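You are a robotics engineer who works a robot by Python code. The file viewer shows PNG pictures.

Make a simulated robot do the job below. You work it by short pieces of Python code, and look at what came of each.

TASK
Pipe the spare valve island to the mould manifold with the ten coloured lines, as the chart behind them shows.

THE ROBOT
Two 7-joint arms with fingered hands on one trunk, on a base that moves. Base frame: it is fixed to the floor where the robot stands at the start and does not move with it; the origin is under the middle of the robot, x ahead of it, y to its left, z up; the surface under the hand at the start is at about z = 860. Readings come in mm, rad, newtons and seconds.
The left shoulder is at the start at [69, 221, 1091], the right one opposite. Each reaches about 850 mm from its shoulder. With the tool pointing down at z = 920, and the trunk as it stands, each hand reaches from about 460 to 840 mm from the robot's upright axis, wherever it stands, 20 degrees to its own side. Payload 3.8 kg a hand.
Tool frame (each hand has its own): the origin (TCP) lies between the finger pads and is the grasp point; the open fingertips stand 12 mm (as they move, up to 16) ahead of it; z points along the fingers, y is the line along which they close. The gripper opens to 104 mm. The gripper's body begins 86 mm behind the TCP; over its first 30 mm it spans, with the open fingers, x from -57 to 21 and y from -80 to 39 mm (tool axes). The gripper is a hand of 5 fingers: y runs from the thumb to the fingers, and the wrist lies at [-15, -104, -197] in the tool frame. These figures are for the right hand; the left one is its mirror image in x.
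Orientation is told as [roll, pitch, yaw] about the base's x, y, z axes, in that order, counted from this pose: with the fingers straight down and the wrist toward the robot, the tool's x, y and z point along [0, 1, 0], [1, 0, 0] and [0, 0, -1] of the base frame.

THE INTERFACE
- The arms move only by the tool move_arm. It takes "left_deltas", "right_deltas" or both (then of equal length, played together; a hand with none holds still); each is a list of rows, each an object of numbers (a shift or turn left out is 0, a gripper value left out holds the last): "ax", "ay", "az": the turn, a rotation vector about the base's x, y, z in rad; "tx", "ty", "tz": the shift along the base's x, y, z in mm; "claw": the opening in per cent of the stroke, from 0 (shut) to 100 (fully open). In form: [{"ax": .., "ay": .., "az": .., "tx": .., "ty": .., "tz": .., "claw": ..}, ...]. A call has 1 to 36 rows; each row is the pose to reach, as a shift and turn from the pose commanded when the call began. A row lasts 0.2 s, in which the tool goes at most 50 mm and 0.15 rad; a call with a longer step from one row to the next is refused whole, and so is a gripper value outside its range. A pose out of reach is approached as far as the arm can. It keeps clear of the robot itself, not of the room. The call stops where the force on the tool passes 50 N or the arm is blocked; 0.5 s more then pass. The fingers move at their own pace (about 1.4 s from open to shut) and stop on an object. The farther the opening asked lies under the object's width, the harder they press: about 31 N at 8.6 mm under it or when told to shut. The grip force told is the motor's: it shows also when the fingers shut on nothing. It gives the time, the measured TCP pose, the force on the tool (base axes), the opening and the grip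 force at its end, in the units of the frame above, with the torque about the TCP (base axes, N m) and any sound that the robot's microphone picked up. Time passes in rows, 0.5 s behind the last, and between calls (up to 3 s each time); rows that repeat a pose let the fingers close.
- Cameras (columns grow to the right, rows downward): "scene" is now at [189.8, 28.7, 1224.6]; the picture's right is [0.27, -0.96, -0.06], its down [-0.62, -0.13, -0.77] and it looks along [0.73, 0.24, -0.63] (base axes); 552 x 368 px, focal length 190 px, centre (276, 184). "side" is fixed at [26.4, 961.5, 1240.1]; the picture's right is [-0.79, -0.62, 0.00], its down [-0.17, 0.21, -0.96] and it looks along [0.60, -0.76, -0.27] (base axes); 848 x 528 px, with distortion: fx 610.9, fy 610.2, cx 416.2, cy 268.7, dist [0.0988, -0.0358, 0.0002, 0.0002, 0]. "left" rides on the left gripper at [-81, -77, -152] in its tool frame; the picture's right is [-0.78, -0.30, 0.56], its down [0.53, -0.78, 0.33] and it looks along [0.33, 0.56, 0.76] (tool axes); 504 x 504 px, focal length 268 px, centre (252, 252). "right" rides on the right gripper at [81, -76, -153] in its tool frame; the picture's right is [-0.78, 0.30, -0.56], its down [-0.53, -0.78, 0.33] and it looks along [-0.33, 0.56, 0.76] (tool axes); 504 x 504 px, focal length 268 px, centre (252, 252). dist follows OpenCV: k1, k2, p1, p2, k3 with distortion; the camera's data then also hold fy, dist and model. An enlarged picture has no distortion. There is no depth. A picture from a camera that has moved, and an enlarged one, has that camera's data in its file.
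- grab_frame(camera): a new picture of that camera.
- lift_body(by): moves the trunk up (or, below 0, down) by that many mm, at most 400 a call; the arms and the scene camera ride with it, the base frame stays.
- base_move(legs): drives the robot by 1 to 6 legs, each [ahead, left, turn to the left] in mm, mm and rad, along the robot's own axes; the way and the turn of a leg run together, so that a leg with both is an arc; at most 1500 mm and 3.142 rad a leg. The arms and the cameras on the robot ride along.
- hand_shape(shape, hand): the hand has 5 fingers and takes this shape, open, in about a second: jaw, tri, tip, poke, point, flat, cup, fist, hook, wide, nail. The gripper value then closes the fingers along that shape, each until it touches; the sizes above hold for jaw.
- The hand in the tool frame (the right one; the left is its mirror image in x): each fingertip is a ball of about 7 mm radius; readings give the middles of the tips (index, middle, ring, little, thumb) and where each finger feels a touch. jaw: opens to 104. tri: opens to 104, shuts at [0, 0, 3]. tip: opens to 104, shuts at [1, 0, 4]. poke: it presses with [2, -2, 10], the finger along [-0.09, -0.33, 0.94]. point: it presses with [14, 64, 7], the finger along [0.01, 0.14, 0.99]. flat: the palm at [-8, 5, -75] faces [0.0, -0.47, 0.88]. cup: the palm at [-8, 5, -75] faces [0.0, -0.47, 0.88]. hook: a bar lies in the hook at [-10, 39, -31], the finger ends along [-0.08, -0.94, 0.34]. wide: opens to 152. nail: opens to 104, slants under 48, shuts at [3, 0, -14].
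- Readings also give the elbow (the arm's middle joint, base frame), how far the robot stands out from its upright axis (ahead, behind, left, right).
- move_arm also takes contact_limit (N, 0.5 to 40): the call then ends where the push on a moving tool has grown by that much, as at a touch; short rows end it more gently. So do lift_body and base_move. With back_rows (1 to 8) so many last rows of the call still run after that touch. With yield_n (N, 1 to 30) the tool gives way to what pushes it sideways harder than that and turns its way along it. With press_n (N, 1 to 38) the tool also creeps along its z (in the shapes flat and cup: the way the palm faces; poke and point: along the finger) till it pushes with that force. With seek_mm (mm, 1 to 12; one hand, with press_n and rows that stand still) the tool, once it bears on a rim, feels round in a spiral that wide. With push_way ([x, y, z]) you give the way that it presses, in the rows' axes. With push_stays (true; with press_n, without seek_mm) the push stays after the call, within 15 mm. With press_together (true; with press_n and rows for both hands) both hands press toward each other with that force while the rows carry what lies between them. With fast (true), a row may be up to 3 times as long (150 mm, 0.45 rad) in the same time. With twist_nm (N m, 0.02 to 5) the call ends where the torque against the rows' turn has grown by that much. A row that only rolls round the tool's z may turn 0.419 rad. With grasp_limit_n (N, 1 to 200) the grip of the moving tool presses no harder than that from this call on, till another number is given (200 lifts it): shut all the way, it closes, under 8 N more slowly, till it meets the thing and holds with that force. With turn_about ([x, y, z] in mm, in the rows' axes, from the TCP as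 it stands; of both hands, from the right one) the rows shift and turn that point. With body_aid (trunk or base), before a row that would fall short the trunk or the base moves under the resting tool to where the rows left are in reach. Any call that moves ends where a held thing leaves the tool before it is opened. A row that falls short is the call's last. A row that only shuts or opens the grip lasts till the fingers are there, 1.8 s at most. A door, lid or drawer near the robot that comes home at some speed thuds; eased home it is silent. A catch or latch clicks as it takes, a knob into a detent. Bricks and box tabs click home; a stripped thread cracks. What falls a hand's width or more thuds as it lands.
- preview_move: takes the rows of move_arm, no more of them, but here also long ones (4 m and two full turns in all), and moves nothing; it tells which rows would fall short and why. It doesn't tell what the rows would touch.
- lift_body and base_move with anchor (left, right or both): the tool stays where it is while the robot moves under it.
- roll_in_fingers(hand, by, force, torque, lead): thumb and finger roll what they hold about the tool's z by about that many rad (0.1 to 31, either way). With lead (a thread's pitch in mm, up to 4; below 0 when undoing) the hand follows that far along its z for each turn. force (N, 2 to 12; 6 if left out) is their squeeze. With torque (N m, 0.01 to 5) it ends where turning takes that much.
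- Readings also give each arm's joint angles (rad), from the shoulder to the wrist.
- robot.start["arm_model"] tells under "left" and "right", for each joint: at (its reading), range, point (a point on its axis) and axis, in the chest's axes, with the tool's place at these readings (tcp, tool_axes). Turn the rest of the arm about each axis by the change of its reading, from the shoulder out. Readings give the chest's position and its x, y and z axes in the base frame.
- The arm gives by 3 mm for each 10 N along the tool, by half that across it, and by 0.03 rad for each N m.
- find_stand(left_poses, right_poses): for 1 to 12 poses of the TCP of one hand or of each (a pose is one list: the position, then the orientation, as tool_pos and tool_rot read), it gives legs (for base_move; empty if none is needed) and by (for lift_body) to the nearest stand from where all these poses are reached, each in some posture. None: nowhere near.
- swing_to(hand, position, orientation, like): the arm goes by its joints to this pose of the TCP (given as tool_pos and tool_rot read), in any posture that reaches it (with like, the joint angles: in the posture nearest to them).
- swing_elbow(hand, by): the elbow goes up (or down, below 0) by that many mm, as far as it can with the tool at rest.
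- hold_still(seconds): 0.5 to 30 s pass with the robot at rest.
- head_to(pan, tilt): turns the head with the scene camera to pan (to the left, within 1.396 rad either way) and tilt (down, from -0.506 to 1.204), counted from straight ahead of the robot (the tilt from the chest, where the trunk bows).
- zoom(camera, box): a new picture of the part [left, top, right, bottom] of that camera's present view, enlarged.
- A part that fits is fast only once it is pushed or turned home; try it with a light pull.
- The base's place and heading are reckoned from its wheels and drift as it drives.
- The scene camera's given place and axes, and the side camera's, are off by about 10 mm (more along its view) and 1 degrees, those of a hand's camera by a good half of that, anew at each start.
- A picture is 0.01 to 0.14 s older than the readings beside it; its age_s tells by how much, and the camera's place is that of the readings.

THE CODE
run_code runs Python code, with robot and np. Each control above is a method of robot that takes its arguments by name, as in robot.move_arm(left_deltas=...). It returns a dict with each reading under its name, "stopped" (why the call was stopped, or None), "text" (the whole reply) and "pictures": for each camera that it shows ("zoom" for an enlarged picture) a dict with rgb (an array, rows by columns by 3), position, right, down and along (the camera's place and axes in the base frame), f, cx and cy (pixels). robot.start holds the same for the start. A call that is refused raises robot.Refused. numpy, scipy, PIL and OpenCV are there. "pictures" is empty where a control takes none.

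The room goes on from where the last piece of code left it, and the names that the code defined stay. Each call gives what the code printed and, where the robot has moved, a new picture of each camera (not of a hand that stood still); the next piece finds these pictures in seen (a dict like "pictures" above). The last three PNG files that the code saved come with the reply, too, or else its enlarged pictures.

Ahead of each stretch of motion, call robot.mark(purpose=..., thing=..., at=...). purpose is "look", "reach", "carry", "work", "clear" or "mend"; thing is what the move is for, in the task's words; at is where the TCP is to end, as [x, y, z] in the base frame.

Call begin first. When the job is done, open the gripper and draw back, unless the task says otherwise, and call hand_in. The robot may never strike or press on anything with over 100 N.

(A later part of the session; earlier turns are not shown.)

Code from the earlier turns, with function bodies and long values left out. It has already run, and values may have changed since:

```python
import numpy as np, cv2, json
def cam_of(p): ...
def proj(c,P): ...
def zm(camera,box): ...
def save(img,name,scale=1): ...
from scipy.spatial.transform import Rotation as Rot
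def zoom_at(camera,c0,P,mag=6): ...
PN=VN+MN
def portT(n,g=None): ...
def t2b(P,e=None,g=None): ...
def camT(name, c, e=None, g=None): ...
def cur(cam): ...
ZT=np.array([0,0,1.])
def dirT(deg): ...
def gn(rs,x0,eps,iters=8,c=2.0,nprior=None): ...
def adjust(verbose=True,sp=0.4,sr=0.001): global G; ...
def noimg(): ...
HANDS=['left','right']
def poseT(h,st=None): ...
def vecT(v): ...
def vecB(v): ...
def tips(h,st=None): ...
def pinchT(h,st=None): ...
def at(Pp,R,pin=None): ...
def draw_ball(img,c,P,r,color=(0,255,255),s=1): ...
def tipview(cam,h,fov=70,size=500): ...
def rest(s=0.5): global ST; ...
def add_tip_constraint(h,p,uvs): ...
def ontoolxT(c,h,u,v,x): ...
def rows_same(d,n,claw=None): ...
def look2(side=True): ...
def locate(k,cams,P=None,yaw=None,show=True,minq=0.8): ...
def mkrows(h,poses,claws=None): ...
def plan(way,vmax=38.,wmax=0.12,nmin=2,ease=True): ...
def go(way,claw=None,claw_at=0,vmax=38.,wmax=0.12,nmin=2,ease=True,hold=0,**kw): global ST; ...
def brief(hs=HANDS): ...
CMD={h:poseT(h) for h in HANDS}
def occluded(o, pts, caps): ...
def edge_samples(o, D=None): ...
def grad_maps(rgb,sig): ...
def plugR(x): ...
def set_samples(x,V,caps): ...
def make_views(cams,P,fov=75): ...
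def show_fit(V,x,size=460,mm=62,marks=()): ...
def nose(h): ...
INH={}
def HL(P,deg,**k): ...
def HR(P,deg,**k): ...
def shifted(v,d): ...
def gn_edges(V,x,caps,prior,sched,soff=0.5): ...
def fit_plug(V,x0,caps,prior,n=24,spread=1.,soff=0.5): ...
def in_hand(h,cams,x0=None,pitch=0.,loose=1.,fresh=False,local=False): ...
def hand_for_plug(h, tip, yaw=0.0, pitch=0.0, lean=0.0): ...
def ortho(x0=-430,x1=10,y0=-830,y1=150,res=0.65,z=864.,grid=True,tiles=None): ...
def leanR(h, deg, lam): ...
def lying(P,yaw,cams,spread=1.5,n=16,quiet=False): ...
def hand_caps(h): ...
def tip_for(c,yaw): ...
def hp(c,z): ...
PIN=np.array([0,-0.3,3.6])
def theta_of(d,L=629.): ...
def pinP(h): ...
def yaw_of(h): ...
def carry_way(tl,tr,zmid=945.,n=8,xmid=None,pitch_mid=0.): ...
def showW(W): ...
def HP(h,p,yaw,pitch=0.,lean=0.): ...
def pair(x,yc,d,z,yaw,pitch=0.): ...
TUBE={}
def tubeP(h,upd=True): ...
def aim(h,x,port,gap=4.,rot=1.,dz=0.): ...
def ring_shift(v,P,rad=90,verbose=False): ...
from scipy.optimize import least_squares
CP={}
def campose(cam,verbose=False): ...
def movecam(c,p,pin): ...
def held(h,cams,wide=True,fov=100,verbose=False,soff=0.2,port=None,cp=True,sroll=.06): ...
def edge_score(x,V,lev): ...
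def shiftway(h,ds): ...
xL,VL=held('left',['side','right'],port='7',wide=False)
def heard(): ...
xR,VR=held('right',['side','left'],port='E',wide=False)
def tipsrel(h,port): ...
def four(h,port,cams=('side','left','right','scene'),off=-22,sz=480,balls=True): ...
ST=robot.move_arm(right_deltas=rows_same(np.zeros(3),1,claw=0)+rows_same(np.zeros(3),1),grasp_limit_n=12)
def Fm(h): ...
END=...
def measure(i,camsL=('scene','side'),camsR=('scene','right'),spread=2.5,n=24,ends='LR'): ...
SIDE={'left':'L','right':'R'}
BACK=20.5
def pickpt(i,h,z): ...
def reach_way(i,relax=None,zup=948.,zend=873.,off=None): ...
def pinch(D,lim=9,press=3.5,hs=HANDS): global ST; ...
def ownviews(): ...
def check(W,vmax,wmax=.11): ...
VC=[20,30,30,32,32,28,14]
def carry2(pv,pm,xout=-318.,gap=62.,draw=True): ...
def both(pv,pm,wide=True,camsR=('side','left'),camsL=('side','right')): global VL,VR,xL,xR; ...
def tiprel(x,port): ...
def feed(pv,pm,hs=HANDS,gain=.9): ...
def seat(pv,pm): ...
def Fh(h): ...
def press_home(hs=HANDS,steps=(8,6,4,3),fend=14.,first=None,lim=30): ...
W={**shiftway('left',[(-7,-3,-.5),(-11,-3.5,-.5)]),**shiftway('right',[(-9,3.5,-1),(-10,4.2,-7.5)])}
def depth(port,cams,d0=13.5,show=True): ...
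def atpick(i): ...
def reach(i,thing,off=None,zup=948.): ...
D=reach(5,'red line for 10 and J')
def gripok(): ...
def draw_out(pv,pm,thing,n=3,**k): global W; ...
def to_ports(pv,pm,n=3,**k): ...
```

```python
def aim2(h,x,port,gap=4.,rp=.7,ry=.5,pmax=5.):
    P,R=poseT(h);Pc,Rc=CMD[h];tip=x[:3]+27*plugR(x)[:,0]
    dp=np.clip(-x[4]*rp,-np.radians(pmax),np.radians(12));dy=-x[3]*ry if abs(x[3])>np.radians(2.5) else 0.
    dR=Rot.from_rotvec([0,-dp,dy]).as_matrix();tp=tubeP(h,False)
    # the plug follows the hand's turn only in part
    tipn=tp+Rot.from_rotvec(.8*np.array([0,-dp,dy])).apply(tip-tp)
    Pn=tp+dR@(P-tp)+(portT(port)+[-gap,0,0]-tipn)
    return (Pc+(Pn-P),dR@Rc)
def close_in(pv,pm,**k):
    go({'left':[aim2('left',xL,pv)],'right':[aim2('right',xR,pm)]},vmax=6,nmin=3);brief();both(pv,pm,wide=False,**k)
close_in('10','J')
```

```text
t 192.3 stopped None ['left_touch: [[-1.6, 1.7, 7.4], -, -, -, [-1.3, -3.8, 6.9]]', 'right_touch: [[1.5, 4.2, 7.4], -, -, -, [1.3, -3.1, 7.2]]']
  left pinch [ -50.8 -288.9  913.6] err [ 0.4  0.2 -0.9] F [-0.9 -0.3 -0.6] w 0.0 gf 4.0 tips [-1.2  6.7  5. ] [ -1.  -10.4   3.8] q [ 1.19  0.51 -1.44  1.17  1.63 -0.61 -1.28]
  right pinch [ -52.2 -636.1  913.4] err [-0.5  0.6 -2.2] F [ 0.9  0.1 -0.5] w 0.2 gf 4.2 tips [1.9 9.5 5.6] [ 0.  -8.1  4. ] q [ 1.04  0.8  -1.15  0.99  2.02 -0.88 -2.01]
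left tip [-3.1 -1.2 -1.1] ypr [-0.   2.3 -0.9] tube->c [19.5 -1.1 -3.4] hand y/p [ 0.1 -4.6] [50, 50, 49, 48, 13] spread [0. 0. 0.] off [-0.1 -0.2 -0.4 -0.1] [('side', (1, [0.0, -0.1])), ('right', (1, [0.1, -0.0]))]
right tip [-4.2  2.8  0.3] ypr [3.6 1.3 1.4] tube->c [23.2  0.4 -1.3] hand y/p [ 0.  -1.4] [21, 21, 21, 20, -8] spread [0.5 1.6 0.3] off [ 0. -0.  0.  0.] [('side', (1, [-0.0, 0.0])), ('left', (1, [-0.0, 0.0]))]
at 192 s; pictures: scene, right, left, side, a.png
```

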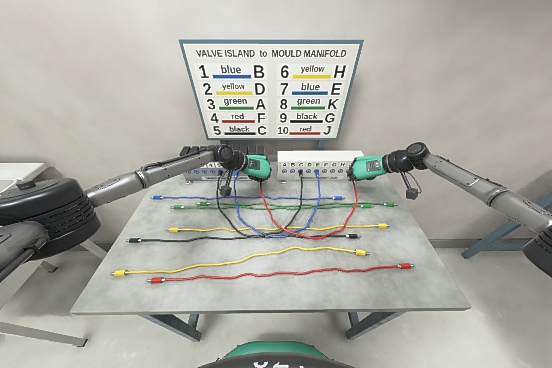

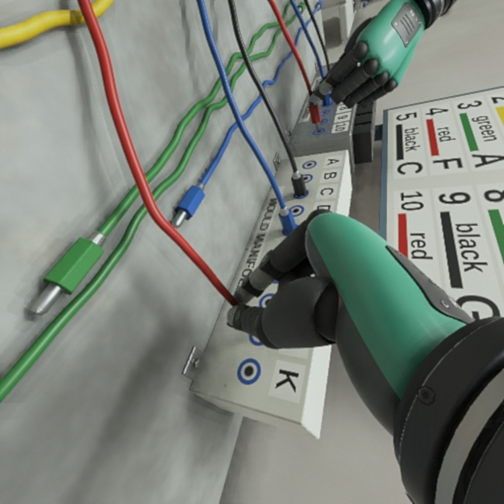

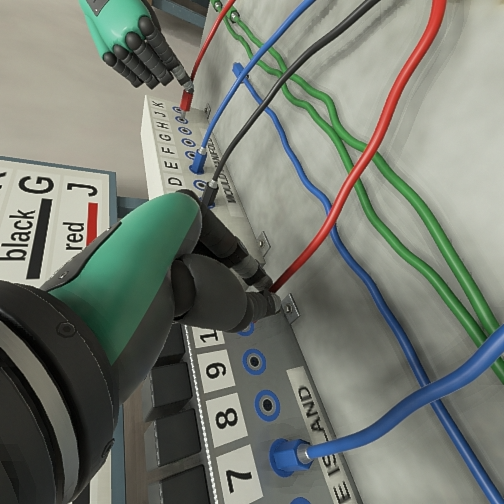

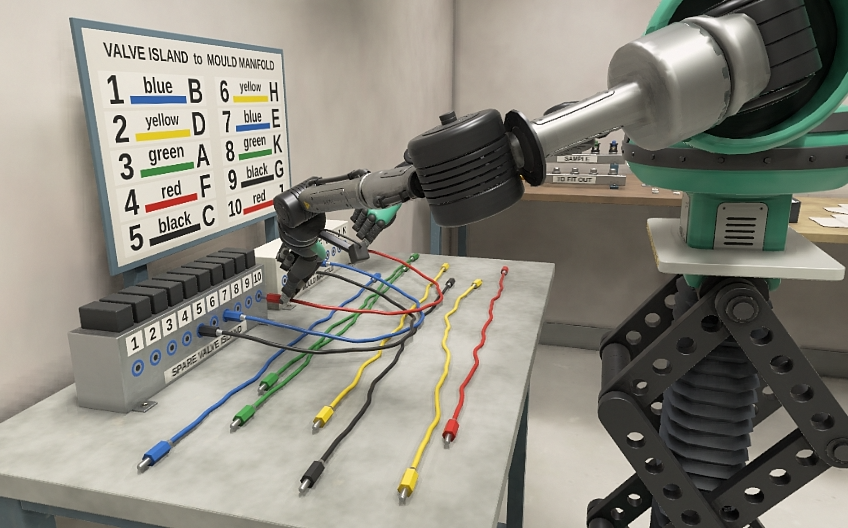

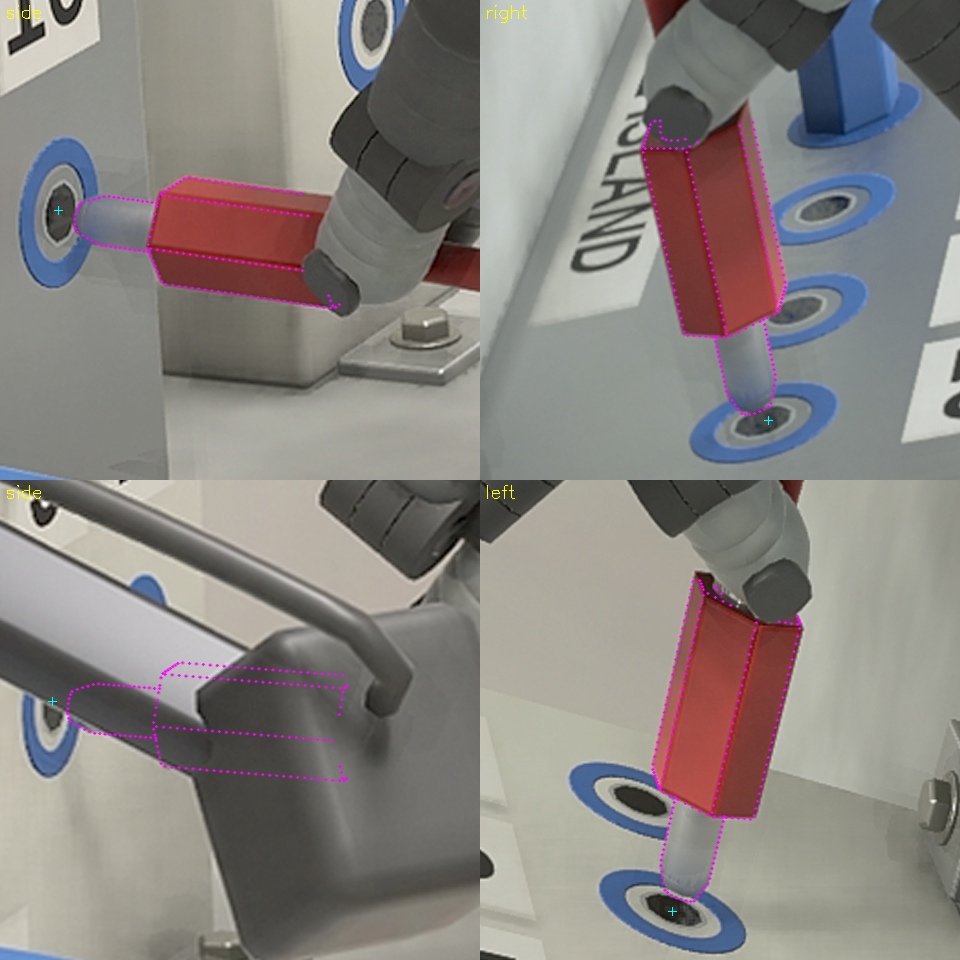

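```python
RR=10.3
def ring_obs(p,c,names=PN,search=5.):
    im=cv2.GaussianBlur(p['rgb'].astype(np.float32),(0,0),.7);B=((im[...,2]-im[...,0])/(im.sum(2)+30)).astype(np.float32);H,Wd=B.shape
    th=np.linspace(0,2*np.pi,72,endpoint=False);U=np.c_[np.zeros(72),np.cos(th),np.sin(th)];L=[]
    def samp(q): return cv2.remap(B,(q[...,0]-.5).astype(np.float32).reshape(1,-1),(q[...,1]-.5).astype(np.float32).reshape(1,-1),cv2.INTER_LINEAR,borderMode=cv2.BORDER_CONSTANT,borderValue=np.nan)[0].reshape(q.shape[:-1])
    for m in names:
        Q=portT(m);d=Q-c['position']
        if d@c['along']<30 or d[0]/np.linalg.norm(d)<.25: continue
        uv=proj(c,Q)
        if not(0<uv[0]<Wd and 0<uv[1]<H): continue
        L.append((m,uv,c['f']/(d@c['along']),[proj(c,Q+U*r) for r in(RR-1.3,RR,RR+1.3)]))
    if not L: return []
    px=np.median([l[2] for l in L]);I=np.vstack([l[3][0] for l in L]);O=np.vstack([l[3][2] for l in L]);g=np.arange(-search,search+.1,.4)*px;best=(-1,None)
    for du in g:
        sh=np.stack([np.full_like(g,du),g],1)[:,None]
        s=np.nansum(np.clip(samp(I[None]+sh)-samp(O[None]+sh),-.05,.12),1);j=s.argmax()
        if s[j]>best[0]: best=(s[j],np.array([du,g[j]]))
    out=[]
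    for m,uv,pm,(i_,e_,o_) in L:
        d=best[1].copy();t=np.roll(e_,-1,0)-np.roll(e_,1,0);n=np.c_[t[:,1],-t[:,0]];n/=np.linalg.norm(n,axis=1)[:,None];n*=np.sign(((o_-e_)*n).sum(1))[:,None];w=((o_-e_)*n).sum(1)
        ok=None
        for it in range(3):
            ds=np.linspace(-1.25,1.25,21);pr=samp(e_[:,None]+d+n[:,None]*(ds[None,:,None]*np.maximum(w,2.2)[:,None,None]))
            hi=pr[:,:3].mean(1);lo=pr[:,-3:].mean(1);ok=np.isfinite(pr).all(1)&(hi>.12)&(lo<.06)&(hi-lo>.1)
            if ok.sum()<22: ok=None;break
            fr=np.clip((pr-lo[:,None])/(hi-lo+1e-6)[:,None],0,1);off=(np.nanmean(fr,1)-.5)*2.5*21/20*np.maximum(w,2.2)
            wt=ok/(1+(np.nan_to_num(off)/(.35*pm))**2*(it>0));A=n*np.sqrt(wt)[:,None];Hh=A.T@A
            if np.linalg.eigvalsh(Hh)[0]<3: ok=None;break
            d=d+np.linalg.solve(Hh,A.T@(np.nan_to_num(off)*np.sqrt(wt)))
        if ok is not None: out.append((m,uv+d,d/pm,int(ok.sum())))
    return out
def ring_shift(v,P,rad=90,verbose=False):
    c=v['c'];ob=ring_obs(v['p'],c,search=4. if v['cam'] in HANDS else 1.5)
    if verbose: print(v['cam'],[(m,np.round(d,2).tolist(),n) for m,_,d,n in ob])
    ob=[o for o in ob if np.linalg.norm(portT(o[0])-P)<140]
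    if ob:
        ds=np.array([o[2] for o in ob]);ws=np.array([o[3]**2/(25+np.linalg.norm(portT(o[0])-P))**2 for o in ob]);ok=np.linalg.norm(ds-np.median(ds,0),axis=1)<.8
        if ok.any(): ds,ws=ds[ok],ws[ok]
        d=ws@ds/ws.sum();c=dict(c);c['cx']+=d[0]*v['pxmm'];c['cy']+=d[1]*v['pxmm'];v['c']=c;v['ring']=(len(ds),np.round(d,1).tolist())
    else: v['ring']=(0,None)
def campose(cam,verbose=False):
    key=(cam,ST['time'])
    if key in CP and not verbose: return CP[key]
    ct=camT(cam,cam_of(cur(cam)));done=set();cs=[];pin=pinchT(cam);out=np.zeros(6)
    for m in sorted(PN,key=lambda m:np.linalg.norm(portT(m)-ct['position'])):
        Q=portT(m);d=Q-ct['position']
        if m in done or d@ct['along']<30 or d[0]/np.linalg.norm(d)<.25: continue
        p=zoom_at(cam,ct,Q,float(np.clip(3*np.linalg.norm(d)/ct['f'],1.8,6)))
        if p is None: continue
        c=camT(cam,cam_of(p));done.add(m)
        for k,uv,dd,n in ring_obs(p,c,[k for k in PN if abs(np.linalg.norm(portT(k)-ct['position'])/np.linalg.norm(d)-1)<.45]):
            if k not in [q[0] for q in cs]: cs.append((k,c,uv,n));done.add(k)
    if len(cs)>=3:
        def res(p):
            r=[]
            for k,c,uv,n in cs:
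                c=movecam(c,p,pin);Q=portT(k);r+=list((proj(c,Q)-uv)/(c['f']/((Q-c['position'])@c['along']))/(.12*72/n))
            return np.r_[r,p[:3]/1.5,p[3:]/.005]
        s=least_squares(res,np.zeros(6),loss='cauchy');out=s.x
        if verbose: print(cam,[(k,n) for k,_,_,n in cs],'shift',np.round(out[:3],1),np.round(np.degrees(out[3:]),2),np.round(s.fun[:-6],1))
    CP[key]=out;return out
print(CP[('left',ST['time'])][:3],CP[('right',ST['time'])][:3])
campose('left',True);campose('right',True)
xL,VL=held('left',['side','right'],port='10',wide=False,verbose=True)
xR,VR=held('right',['left'],port='J',wide=False,verbose=True)
save(np.hstack([show_fit(VL,xL,mm=66,marks=[portT('10')],size=480),show_fit(VR,xR,mm=66,marks=[portT('J')],size=480)]),'a.png')
```

```text
[0.72998047 0.68144476 0.7051405 ] [-3.25017843 -0.8012987   0.99775295]
code109:27: RuntimeWarning: Mean of empty slice
  fr=np.clip((pr-lo[:,None])/(hi-lo+1e-6)[:,None],0,1);off=(np.nanmean(fr,1)-.5)*2.5*21/20*np.maximum(w,2.2)
left [('7', 56), ('8', 72), ('9', 72), ('10', 29), ('C', 22), ('D', 48), ('E', 45), ('F', 42), ('G', 72), ('H', 72), ('J', 66), ('K', 43)] shift [0.8 1.  0.9] [-0.06 -0.02  0.04] [-0.1 -0.1  0.1  0.1  0.1  0.  -0.  -0.2 -0.1  0.2 -0.5 -0.3  0.1  0.6 -0.4 -0.2  0.1  0.   0.2  0.1  0.2 -0.  -0.3 -0.1]
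right [('H', 28), ('J', 22), ('K', 72), ('C', 42), ('D', 52), ('E', 28), ('B', 40), ('8', 57), ('9', 42), ('10', 65), ('A', 72), ('7', 35)] shift [-2.9 -1.1  1.1] [ 0.04 -0.02 -0.02] [-0.8 -0.3 -0.4  0.6  0.   0.  -0.1  1.3  1.6 -0.4 -0.5  0.5  1.6 -0.4 -0.2  0.1 -0.2 -0.1 -0.  -0.1  0.3  0.   0.   0.1]
left [('7', 57), ('8', 72), ('9', 72), ('10', 29), ('C', 22), ('D', 48), ('E', 45), ('F', 42), ('G', 72), ('H', 72), ('J', 66), ('K', 43)] shift [0.9 1.  0.9] [-0.06 -0.02  0.03] [-0.3 -0.1  0.2  0.1  0.2  0.  -0.  -0.2 -0.1  0.2 -0.5 -0.3  0.1  0.6 -0.4 -0.2  0.1  0.   0.2  0.1  0.2  0.  -0.3 -0.1]
side [('5', [0.21, -0.17], 26), ('7', [0.11, -0.11], 40), ('8', [0.13, -0.34], 47), ('9', [0.09, -0.13], 72), ('10', [0.05, -0.13], 65), ('A', [0.03, -0.28], 59), ('G', [0.18, -0.1], 28)]
right [('7', [-0.0, -0.01], 35), ('9', [0.17, -0.04], 43), ('10', [0.01, 0.02], 64)]
left tip [-3.2 -0.5 -0.6] ypr [ 0.3  2.3 -1.2] tube->c [19.2 -1.  -3. ] hand y/p [ 0.1 -4.6] [57, 57, 57, 57, 53] spread [0. 0. 0.] off [ 0.   0.  -0.1  0.1] [('side', (5, [0.1, -0.1])), ('right', (3, [0.0, 0.0]))]
right [('H', 28), ('K', 72), ('J', 22), ('C', 42), ('D', 52), ('E', 28), ('B', 40), ('8', 57), ('9', 42), ('10', 65), ('A', 72), ('7', 35)] shift [-3.  -1.1  1.1] [ 0.04 -0.02 -0.02] [-0.8 -0.3  0.   0.  -0.5  0.5 -0.1  1.3  1.5 -0.4 -0.4  0.5  1.6 -0.4 -0.3  0.1 -0.2 -0.1 -0.  -0.2  0.3  0.   0.   0.2]
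left [('G', [-0.03, -0.02], 52), ('H', [-0.03, 0.0], 72), ('J', [-0.04, 0.03], 66), ('K', [-0.06, 0.01], 43)]
right tip [-4.1  2.9  0.3] ypr [4.1 1.4 1.4] tube->c [23.2  0.4 -1.4] hand y/p [ 0.  -1.4] [50, 50, 50, 49, 37] spread [0.3 0.8 0.3] off [0. 0.] [('left', (4, [-0.0, 0.0]))]
at 192 s; pictures: a.png
```

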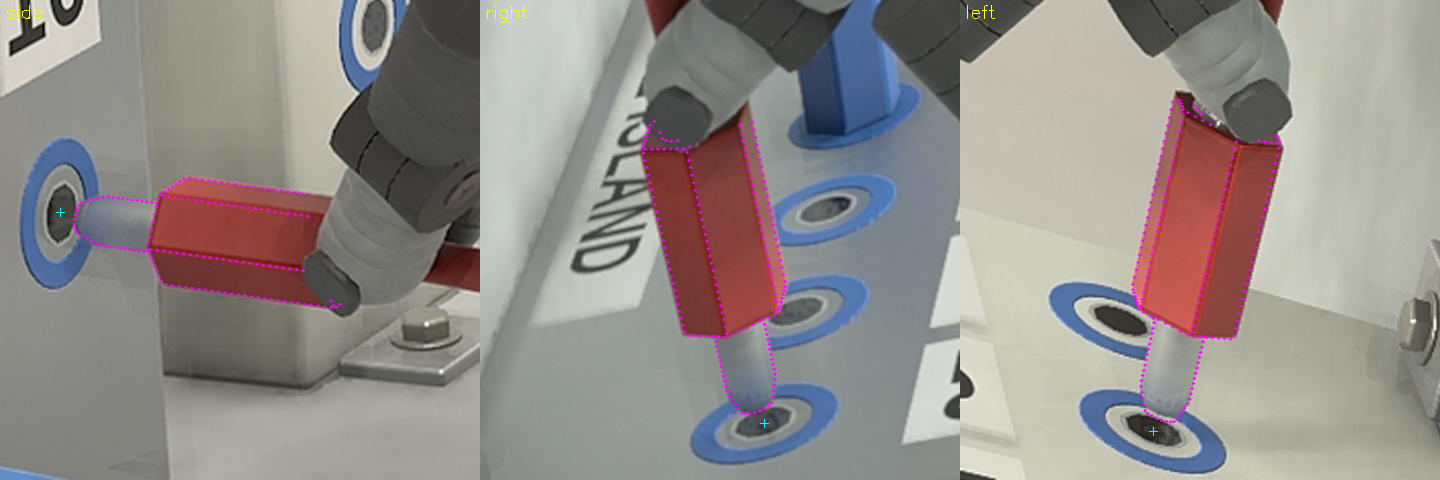

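```python
import warnings;warnings.filterwarnings('ignore')
xR[1]-=0.9
robot.mark(purpose='work',thing='red plugs into ports 10 and J',at=t2b(HL(portT('10')+[-33,0,2.5],0)[0]).tolist())
feed('10','J');seat('10','J')
```

```text
t 193.8 stopped stopped in row 5 (right hand): the force on the tool changed by as much as was asked; the commanded pose now lies on the row's line, as far along as the tool got ['left_touch: [[-0.6, 1.4, 6.3], -, -, -, [-1.2, -4.4, 7.0]]', 'right_touch: [[0.9, 3.2, 7.2], -, -, -, [1.1, -2.4, 7.2]]', "stopped in row 5 (right hand): the force on the tool changed by as much as was asked; the commanded pose now lies on the row's line, as far along as the tool got"]
  left pinch [ -49.  -290.3  913.6] err [0. 0. 0.] F [ 0.6  0.2 -0.4] w 0.0 gf 4.0 tips [-1.2  6.7  5. ] [ -1.  -10.4   3.8] q [ 1.19  0.5  -1.43  1.15  1.64 -0.62 -1.3 ]
  right pinch [ -49.2 -638.6  914.4] err [0. 0. 0.] F [-2.5  0.5 -0.4] w 0.2 gf 4.8 tips [1.2 9.  4.7] [ 0.  -8.1  4. ] q [ 1.05  0.78 -1.14  0.95  2.02 -0.9  -2.02]
left depth by travel -1.4 [ 1.8 -1.3  0. ]
right depth by travel -1.1 [ 3.  -2.5  1. ]
left pads [[-48.6, -9.5, 2.0], [-49.2, 7.6, 3.2]]
right pads [[-51.7, 5.6, 2.7], [-51.0, -11.5, 4.1]]
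at 194 s; pictures: scene, right, side, a.png
```

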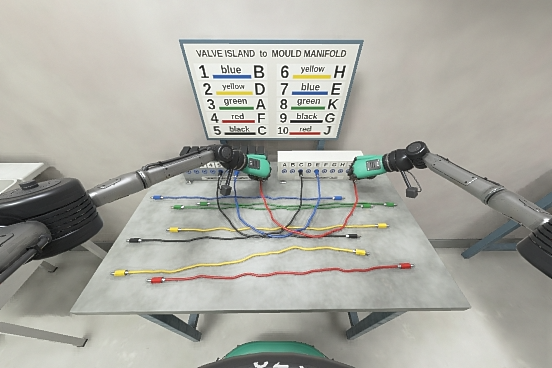

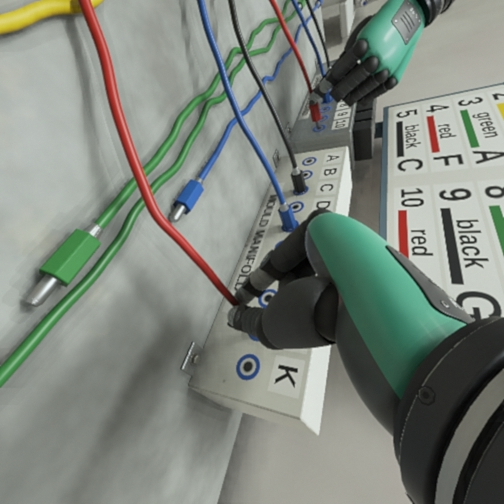

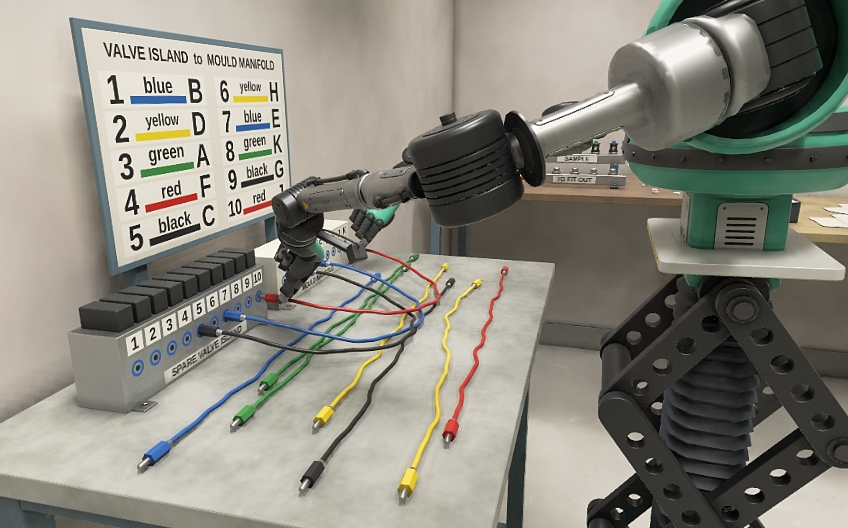

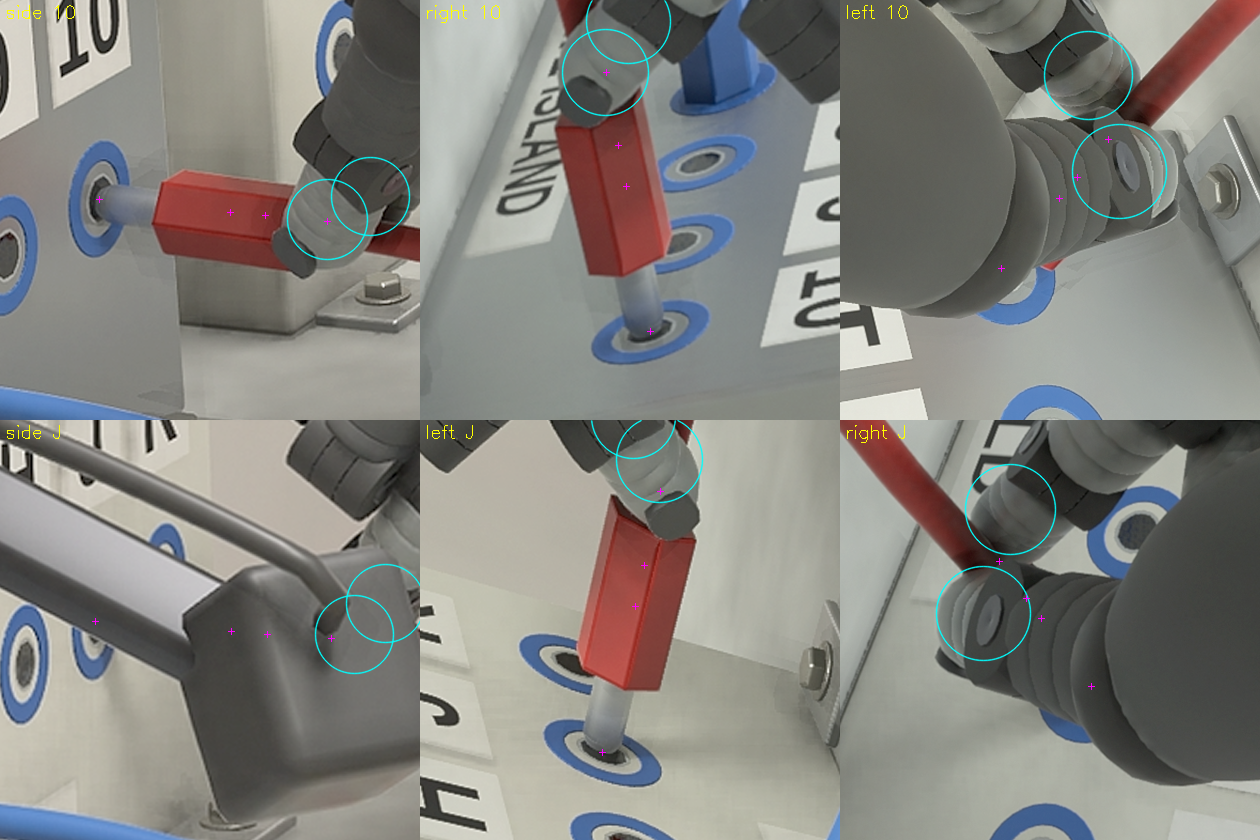

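```python
def held(h,cams,wide=True,fov=100,verbose=False,soff=0.2,port=None,cp=True,sroll=.06,syaw=None,xtip=None):
    P,R=poseT(h);tp=tubeP(h)+(campose(h)[:3] if cp else 0)+TBIAS[h];n=nose(h);y0=np.arctan2(n[1],n[0]);p0=np.arcsin(n[2])
    V=make_views(cams,tp+n*28,fov);caps=hand_caps('left')+hand_caps('right')
    if syaw is None: syaw=.06 if (h=='left' and len(V)>1) else .006
    for v in V:
        if v['cam'] in HANDS and cp: v['c']=movecam(v['c'],campose(v['cam']),pinchT(v['cam']))
        ring_shift(v,tp+n*50,verbose=verbose);v['c0']=v['c']
    def pr(x):
        F=plugR(x);q=F.T@(x[:3]-tp)
        return np.array([(q[0]-20.5)/3,q[1]/(.9 if syaw>.03 else .4),(q[2]+1)/1.2,(x[3]-y0)/syaw,(x[4]-p0)/.3,x[5]/sroll,0 if xtip is None else (x[0]+27*F[0,0]-xtip)/.2])
    def seed(y,p,r,s):
        x=np.r_[0,0,0,y,p,r];x[:3]=tp+plugR(x)[:,0]*s-[0,0,1];return x
    dys=(-.07,0,.07) if syaw>.03 else (0,)
    if h in INH and not wide:
        c_,Rp=INH[h];a=R@Rp[:,0];pa=np.arcsin(a[2]);s0=(P+R@c_-tp)@a
        S=[seed(y0+dy,pa+dp,dr,s0+ds) for dy in dys for dp in(-.1,-.04,0,.04,.1) for dr,ds in((-.04,1),(.04,-1))]
    else: S=[seed(y0+dy,p0+dp,0,s) for dy in dys for dp in np.arange(-.3,.31,.06) for s in(19,21,23)]
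    rs=[gn_edges(V,x,caps,pr,[2,1.5,1.1,.8,.6],soff) for x in S];rs.sort(key=lambda r:-r[1])
    rs=[gn_edges(V,r[0][:6],caps,pr,[1.2,1,.8,.6,.5,.45,.4,.4,.35],soff) for r in rs[:5]]+[gn_edges(V,rs[0][0][:6]+np.r_[0,0,dz,0,0,dr],caps,pr,[.8,.6,.5,.45,.4,.4,.35],soff) for dz,dr in((.7,-.12),(-.7,.12),(.7,.12),(-.7,-.12))];rs.sort(key=lambda r:-r[1])
    z=rs[0][0]
    for i,v in enumerate(V): v['c']=shifted(v,z[6+2*i:8+2*i])
    x=z[:6];set_samples(x,V,caps);Rp=plugR(x)
    INH[h]=(R.T@(x[:3]-P),R.T@Rp);tip=x[:3]+27*Rp[:,0]
    print(h,'tip',np.round(tip-(portT(port) if port else 0),1),'ypr',np.round(np.degrees(x[3:]),1),'tube',np.round(tp-portT(port),1) if port else '','->c',np.round(Rp.T@(x[:3]-tp),1),'hand y/p',np.round(np.degrees([y0,p0]),1),[int(r[1]) for r in rs[::2]],'off',np.round(z[6:],1),[(v['cam'],v['ring']) for v in V])
    return x,V
TBIAS={'left':np.zeros(3),'right':np.zeros(3)}
xL,VL=held('left',['side','right'],port='10',wide=False)
xR,VR=held('right',['left'],port='J',wide=False);i1=show_fit(VR,xR,mm=60,marks=[portT('J')],size=480)
xR,VR=held('right',['left'],port='J',wide=False,xtip=0.,syaw=.04)
save(np.vstack([show_fit(VL,xL,mm=60,marks=[portT('10')],size=480),np.hstack([i1,show_fit(VR,xR,mm=60,marks=[portT('J')],size=480)])]),'a.png')
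```

```text
left tip [-0.4 -0.1 -0.6] ypr [ 0.6  2.3 -0.8] tube [-47.8  -1.5   0.4] ->c [20.3  1.  -2.9] hand y/p [ 0.3 -4.5] [70, 70, 70, 70, 68] off [-0.   0.1 -0.  -0. ] [('side', (5, [0.1, -0.1])), ('right', (3, [0.0, 0.0]))]
right tip [ 0.2 -2.7  0. ] ypr [0.1 0.5 1.7] tube [-50.2  -3.    0.6] ->c [23.3  0.1 -1.1] hand y/p [ 0.1 -1.5] [54, 54, 54, 53, 46] off [0. 0.] [('left', (4, [-0.0, 0.0]))]
right tip [ 0.  -2.3  0.1] ypr [0.4 0.6 1.7] tube [-50.1  -3.    0.7] ->c [23.1  0.4 -1.1] hand y/p [ 0.1 -1.5] [54, 54, 54, 52, 47] off [0. 0.] [('left', (4, [-0.0, 0.0]))]
at 194 s; pictures: a.png
```

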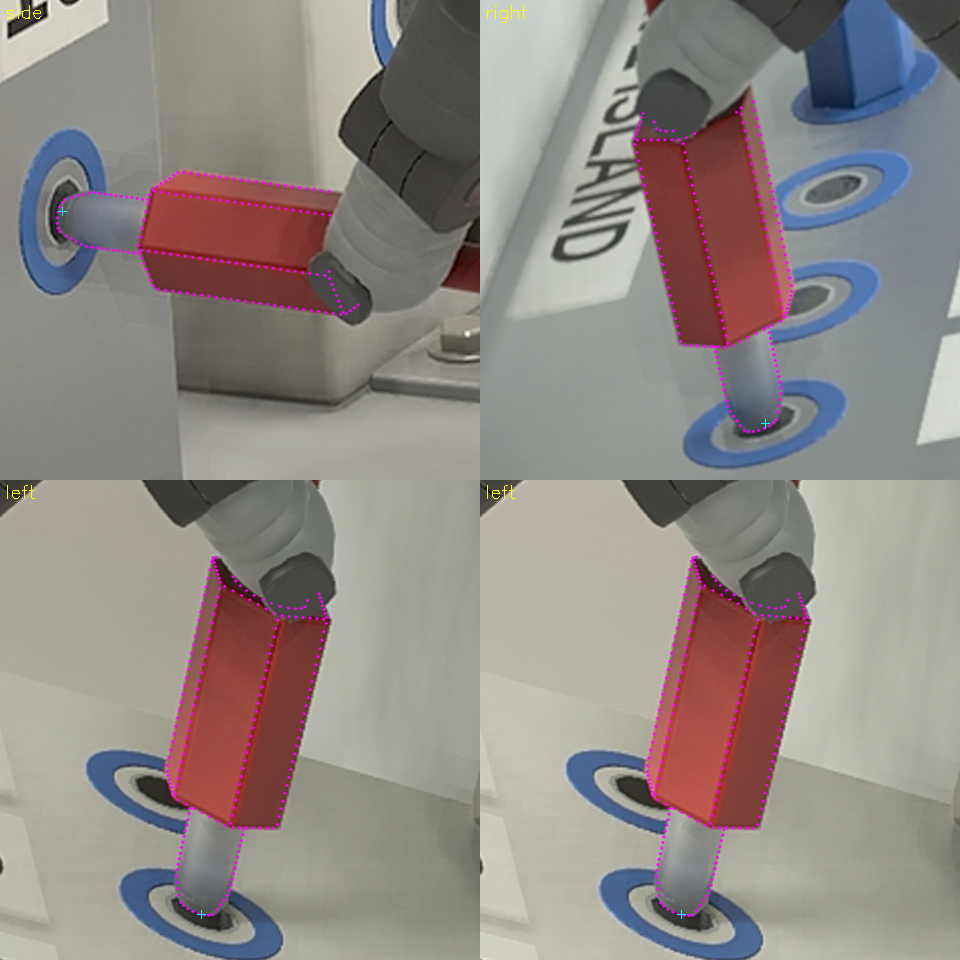

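```python
p0={h:poseT(h)[0] for h in HANDS}
go({**shiftway('right',[(-3,.8,0),(-2.5,3.0,0)]),**shiftway('left',[(0,.1,.1),(0,.3,.5)])},vmax=2.5,ease=False)
print(np.round(poseT('right')[0]-p0['right'],1),np.round(Fh('right'),1))
go({**shiftway('right',[(14,0,0)]),**shiftway('left',[(11.5,0,0)])},vmax=2.5,ease=False,contact_limit=3.5)
brief();print([np.round(poseT(h)[0]-p0[h],1) for h in HANDS])
seat('10','J')
```

```text
[-1.3  3.2 -0.4] [-0.1  0.7 -0.5]
t 196.4 stopped stopped in row 5 (right hand): the force on the tool changed by as much as was asked; the commanded pose now lies on the row's line, as far along as the tool got ['left_touch: [[-2.1, 4.3, 6.9], -, -, -, [-0.4, -3.5, 7.0]]', 'right_touch: [[0.4, 5.5, 8.0], -, -, -, [-0.2, -2.2, 6.4]]', "stopped in row 5 (right hand): the force on the tool changed by as much as was asked; the commanded pose now lies on the row's line, as far along as the tool got"]
  left pinch [ -41.2 -286.9  912.5] err [0. 0. 0.] F [-1.   0.9 -0.4] w 0.0 gf 4.8 tips [-1.6  9.   5.2] [-1.4 -8.5  4. ] q [ 1.19  0.48 -1.41  1.11  1.66 -0.63 -1.34]
  right pinch [ -42.7 -636.1  913.5] err [0. 0. 0.] F [ 1.2  0.  -0.8] w 0.2 gf 5.0 tips [1.2 9.  4.7] [ 0.  -8.1  4. ] q [ 1.06  0.75 -1.13  0.92  2.01 -0.9  -2.03]
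[array([ 7.7,  3.4, -1.1]), array([ 6.5,  2.5, -0.9])]
left pads [[-41.8, -8.2, -0.7], [-42.3, 9.3, 0.5]]
right pads [[-44.2, 7.3, 1.9], [-43.5, -9.8, 3.2]]
at 196 s; pictures: scene, right, left, side, a.png
```

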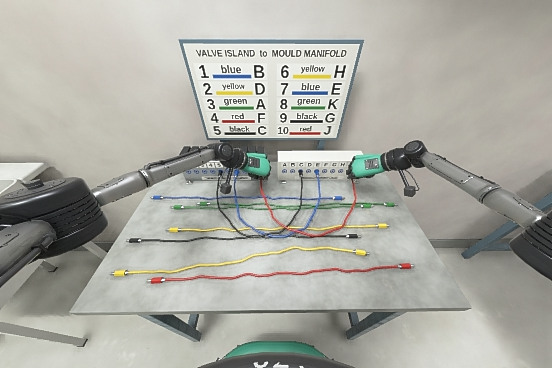

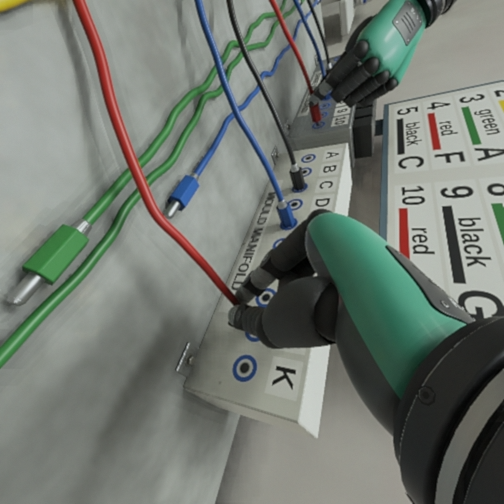

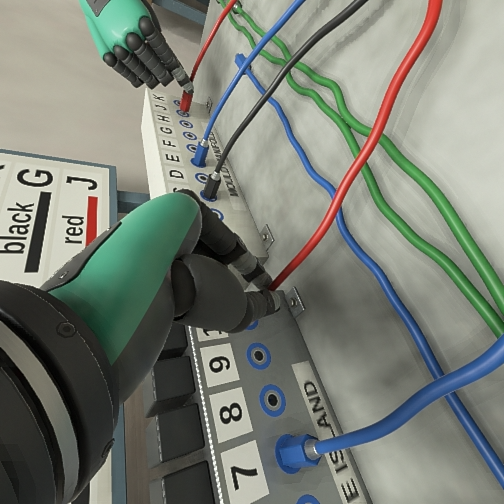

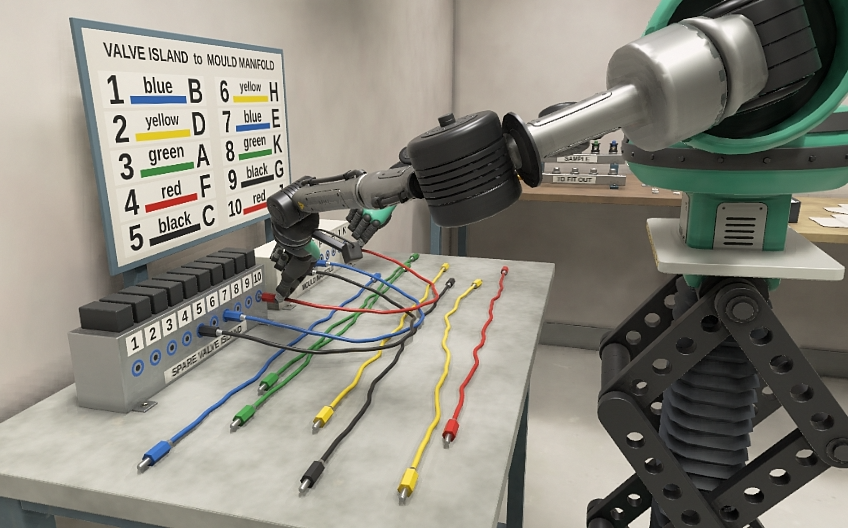

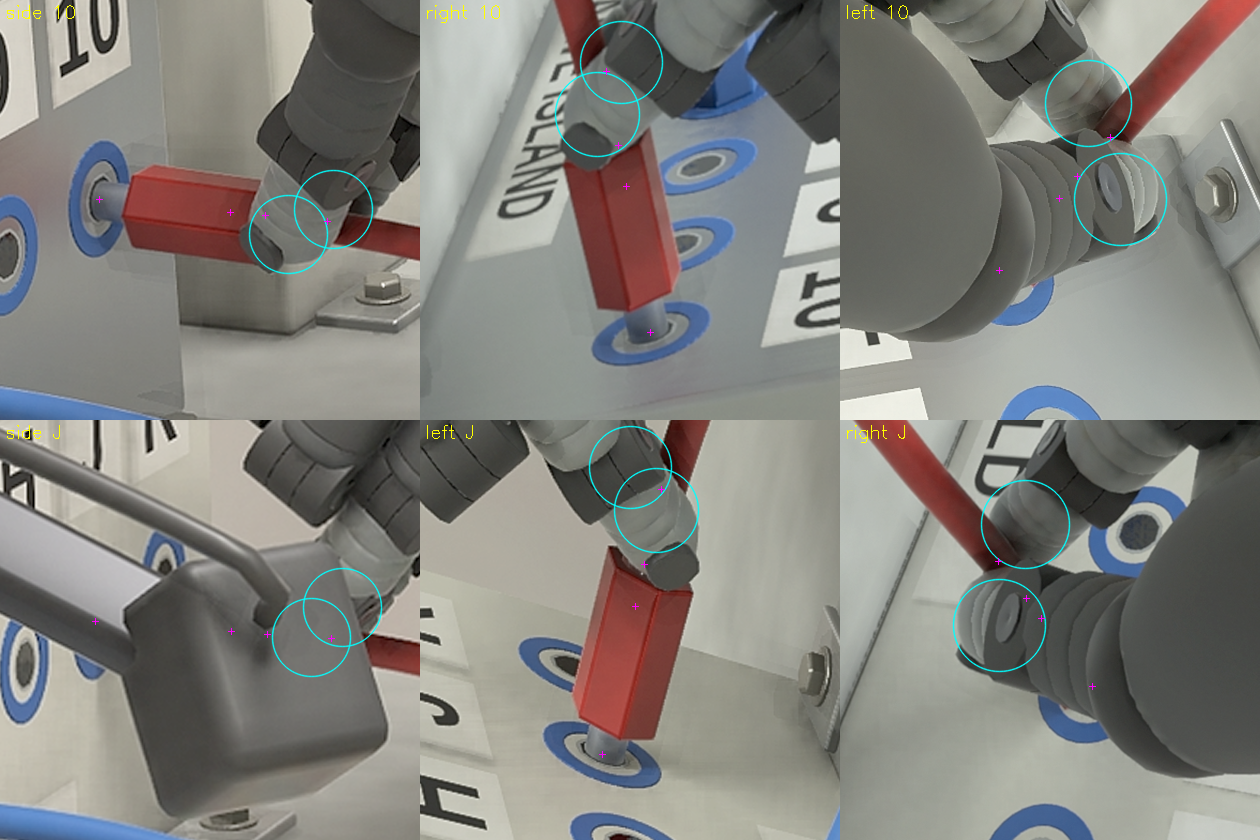

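```python
def press_home(hs=HANDS,steps=(12,7,4,3),first=None,lim=14):
    act=list(hs);corr={h:np.array(first[h] if first and h in first else (0,0),float) for h in hs};snaps=0;ff={'left':1,'right':-1}
    for k,dx in enumerate(steps):
        W={}
        for h in act: W.update(shiftway(h,[(dx,corr[h][0]+ff[h]*(1.1 if k==0 else .25),corr[h][1])]))
        go(W,vmax=3.5,ease=False,grasp_limit_n=lim);snaps+=sum(l.count('snap') for l in heard());s=''
        for h in list(act):
            F=Fh(h);c=.45*F[1:]*(np.abs(F[1:])>.7);corr[h]=np.clip(c,[-1.5,-1.5],[1.5,.7]);s+=f" | {h} F {np.round(F,1)} x {round((poseT(h)[0]+poseT(h)[1]@PIN)[0],1)} gf {ST[h+'_gripper_force']} tips {tips(h)[0]} {tips(h)[1]}"
            if -F[0]>(12.5 if snaps>=len(hs) else 16) or np.abs(F[1:]).max()>4: act.remove(h)
        print(k,heard(),s)
        if not act: break
    return snaps
def depths(pv,pm,cr=('side','left'),cl=('side','right')):
    a=depth(pv,list(cl));b=depth(pm,list(cr));save(np.hstack([a,b]),'b.png')
sn=press_home(first={'left':(-.5,1.3),'right':(.8,-.3)})
seat('10','J');depths('10','J',cr=['left'])
```

```text
0 []  | left F [-9.1 -0.1 -0.2] x -36.4 gf 5.0 tips [-2.4  8.5  5.4] [-1.4 -8.5  4. ] | right F [-11.7   0.2  -0.7] x -37.2 gf 4.7 tips [1.2 9.  4.7] [ 0.  -8.1  4. ]
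1 ['heard: snap, snap']  | left F [-11.1  -0.8   0. ] x -30.1 gf 5.1 tips [-2.4  8.5  5.4] [-1.8 -9.2  3.7] | right F [-11.4  -0.3   0.9] x -31.0 gf 4.9 tips [1.2 9.  4.7] [ 1.8 -8.7  4.2]
2 []  | left F [-13.3   0.8   1.5] x -28.2 gf 5.0 tips [-2.2  6.4  5.3] [-4.3 -9.2  3.9] | right F [-17.4  -1.2   3.2] x -29.4 gf 5.3 tips [1.1 8.4 4.8] [ 4.2 -7.8  3.4]
left pads [[-28.3, -7.0, 5.1], [-30.8, 8.6, 5.4]]
right pads [[-32.0, 6.6, 4.7], [-35.2, -9.6, 4.3]]
10 depth [14.   0.1  0.2] ypr [0.6 0.8 0.3] 57 [('side', (4, [0.0, -0.2])), ('right', (4, [0.1, 0.1]))]
J depth [13.9 -0.1  0.4] ypr [-0.5  2.1 -0. ] 34 [('left', (5, [-0.0, 0.0]))]
at 200 s; pictures: scene, right, left, side, a.png, b.png
```

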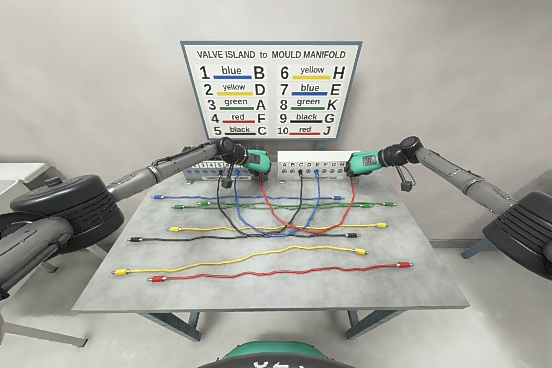

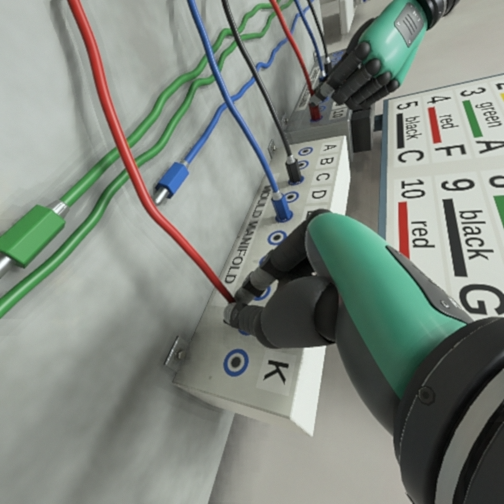

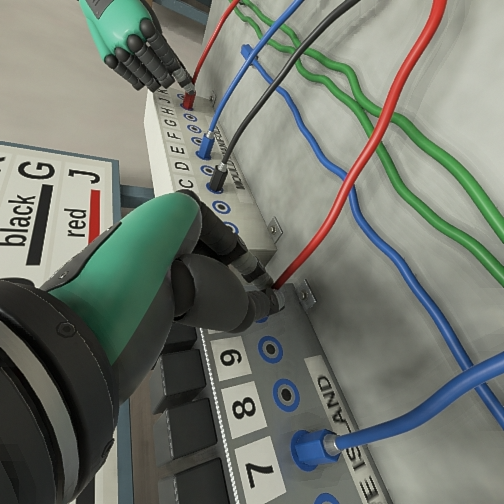

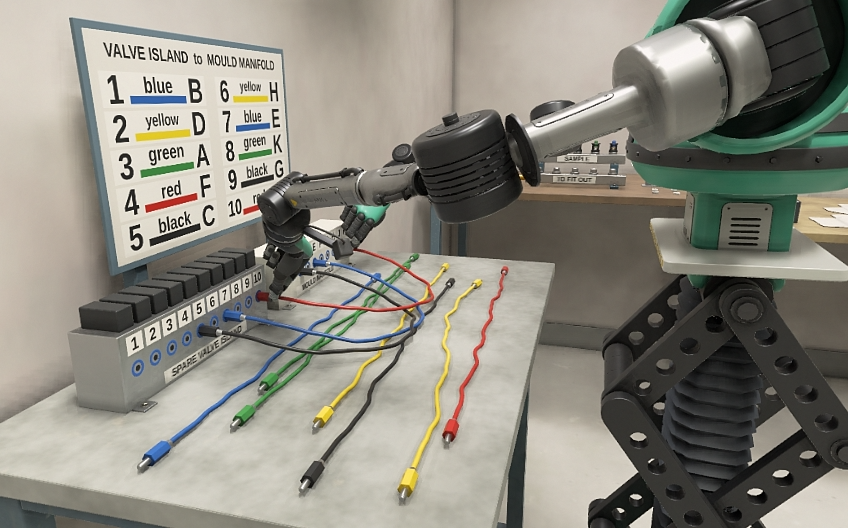

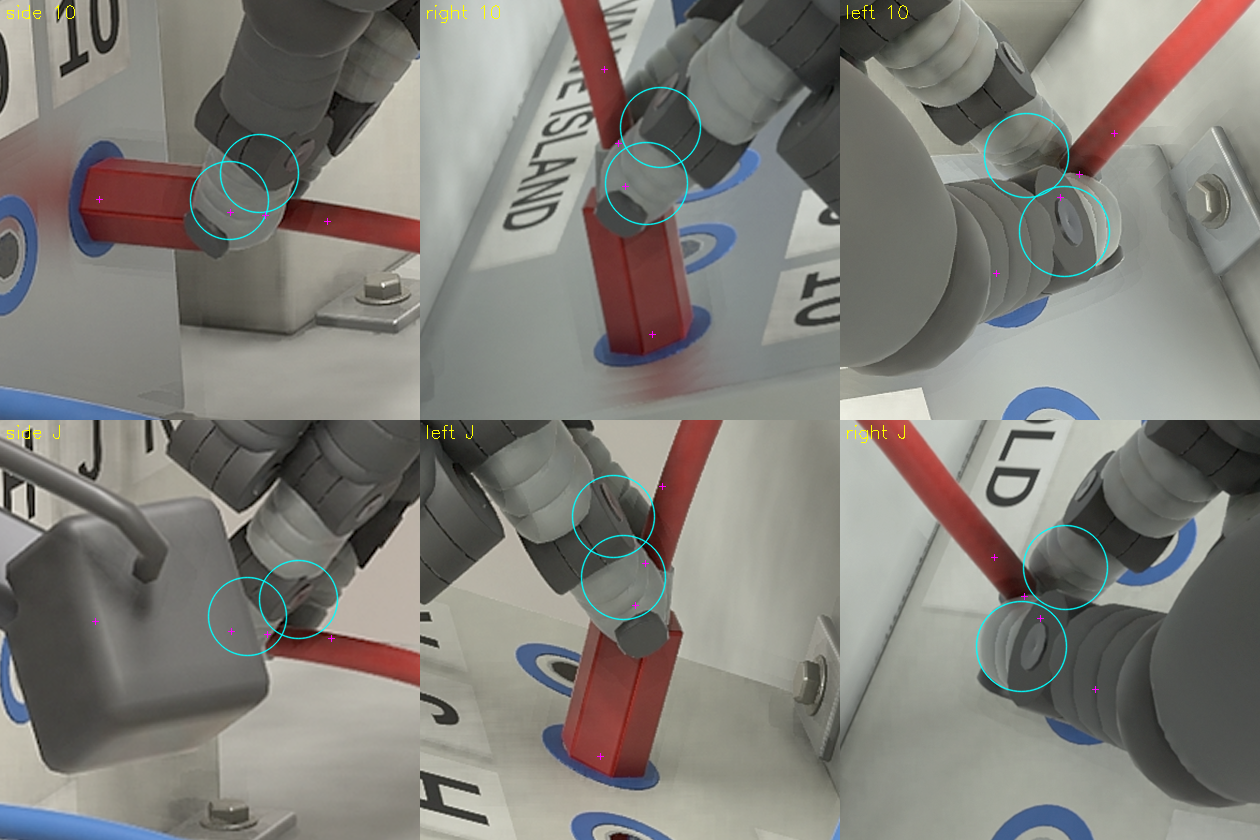

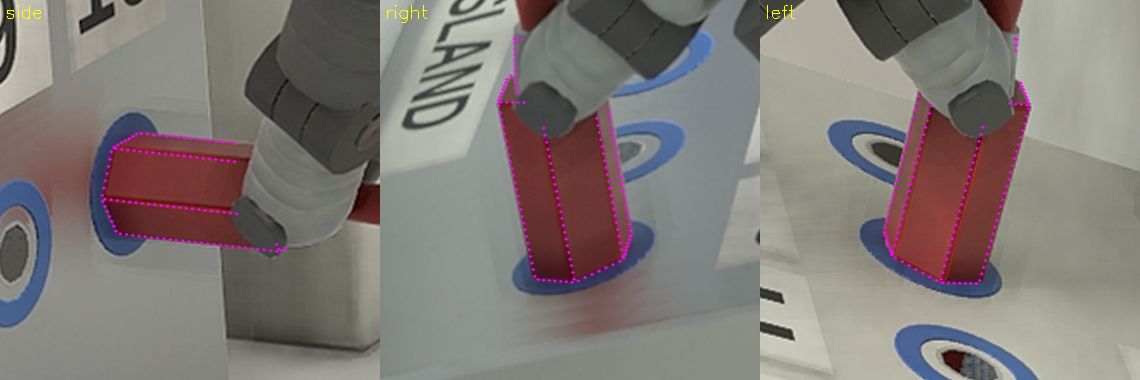

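```python
def pull_release(thing,extra=6.,dz=-1.5):
    W={};ff={'left':-1,'right':1}
    for h in HANDS:
        F=Fh(h);W.update(shiftway(h,[(F[0]*.5-extra,ff[h]*1.6,dz)]))
    robot.mark(purpose='work',thing='light pull on '+thing,at=t2b(W['left'][-1][0]).tolist())
    go(W,vmax=5)
    print('pull',[np.round(Fh(h),1) for h in HANDS],[round(float(np.linalg.norm(tips(h)[0]-tips(h)[1])),1) for h in HANDS],heard())
    f=[Fh(h)[0] for h in HANDS]
    if min(f)<2: print('weak pull');return False
    robot.mark(purpose='clear',thing=thing,at=t2b(CMD['left'][0]).tolist())
    go({h:shiftway(h,[(min(Fh(h)[0]*.4,2.5),0,0.5)])[h] for h in HANDS},claw={'left':9,'right':9},nmin=2,grasp_limit_n=9);return True
ok=pull_release('the red plugs in 10 and J')
depths('10','J',cr=['left'])
save(measure(2,camsR=('scene','right')),'a.png')
save(ortho(),'c.png')
```

```text
pull [array([1. , 1.1, 1.8]), array([ 3.1, -2. ,  3.5])] [16.4, 15.6] []
weak pull
10 depth [13.8  0.2  0.4] ypr [ 1.2  2.4 -0.5] 55 [('side', (4, [0.0, -0.2])), ('right', (4, [0.1, 0.1]))]
J depth [13.9 -0.1  0.5] ypr [-0.8  3.   0.1] 36 [('left', (5, [-0.0, 0.0]))]
lying [-128.7  -84.3  867. ] [90.6 -0.   2.4] 64 [-0.  -0.1  0.1 -0.1]
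lying [-138.  -757.   866.8] [-96.8   0.1  -0.7] 21 [ 0.  -0.1]
at 201 s; pictures: scene, right, side, b.png, a.png, c.png
```

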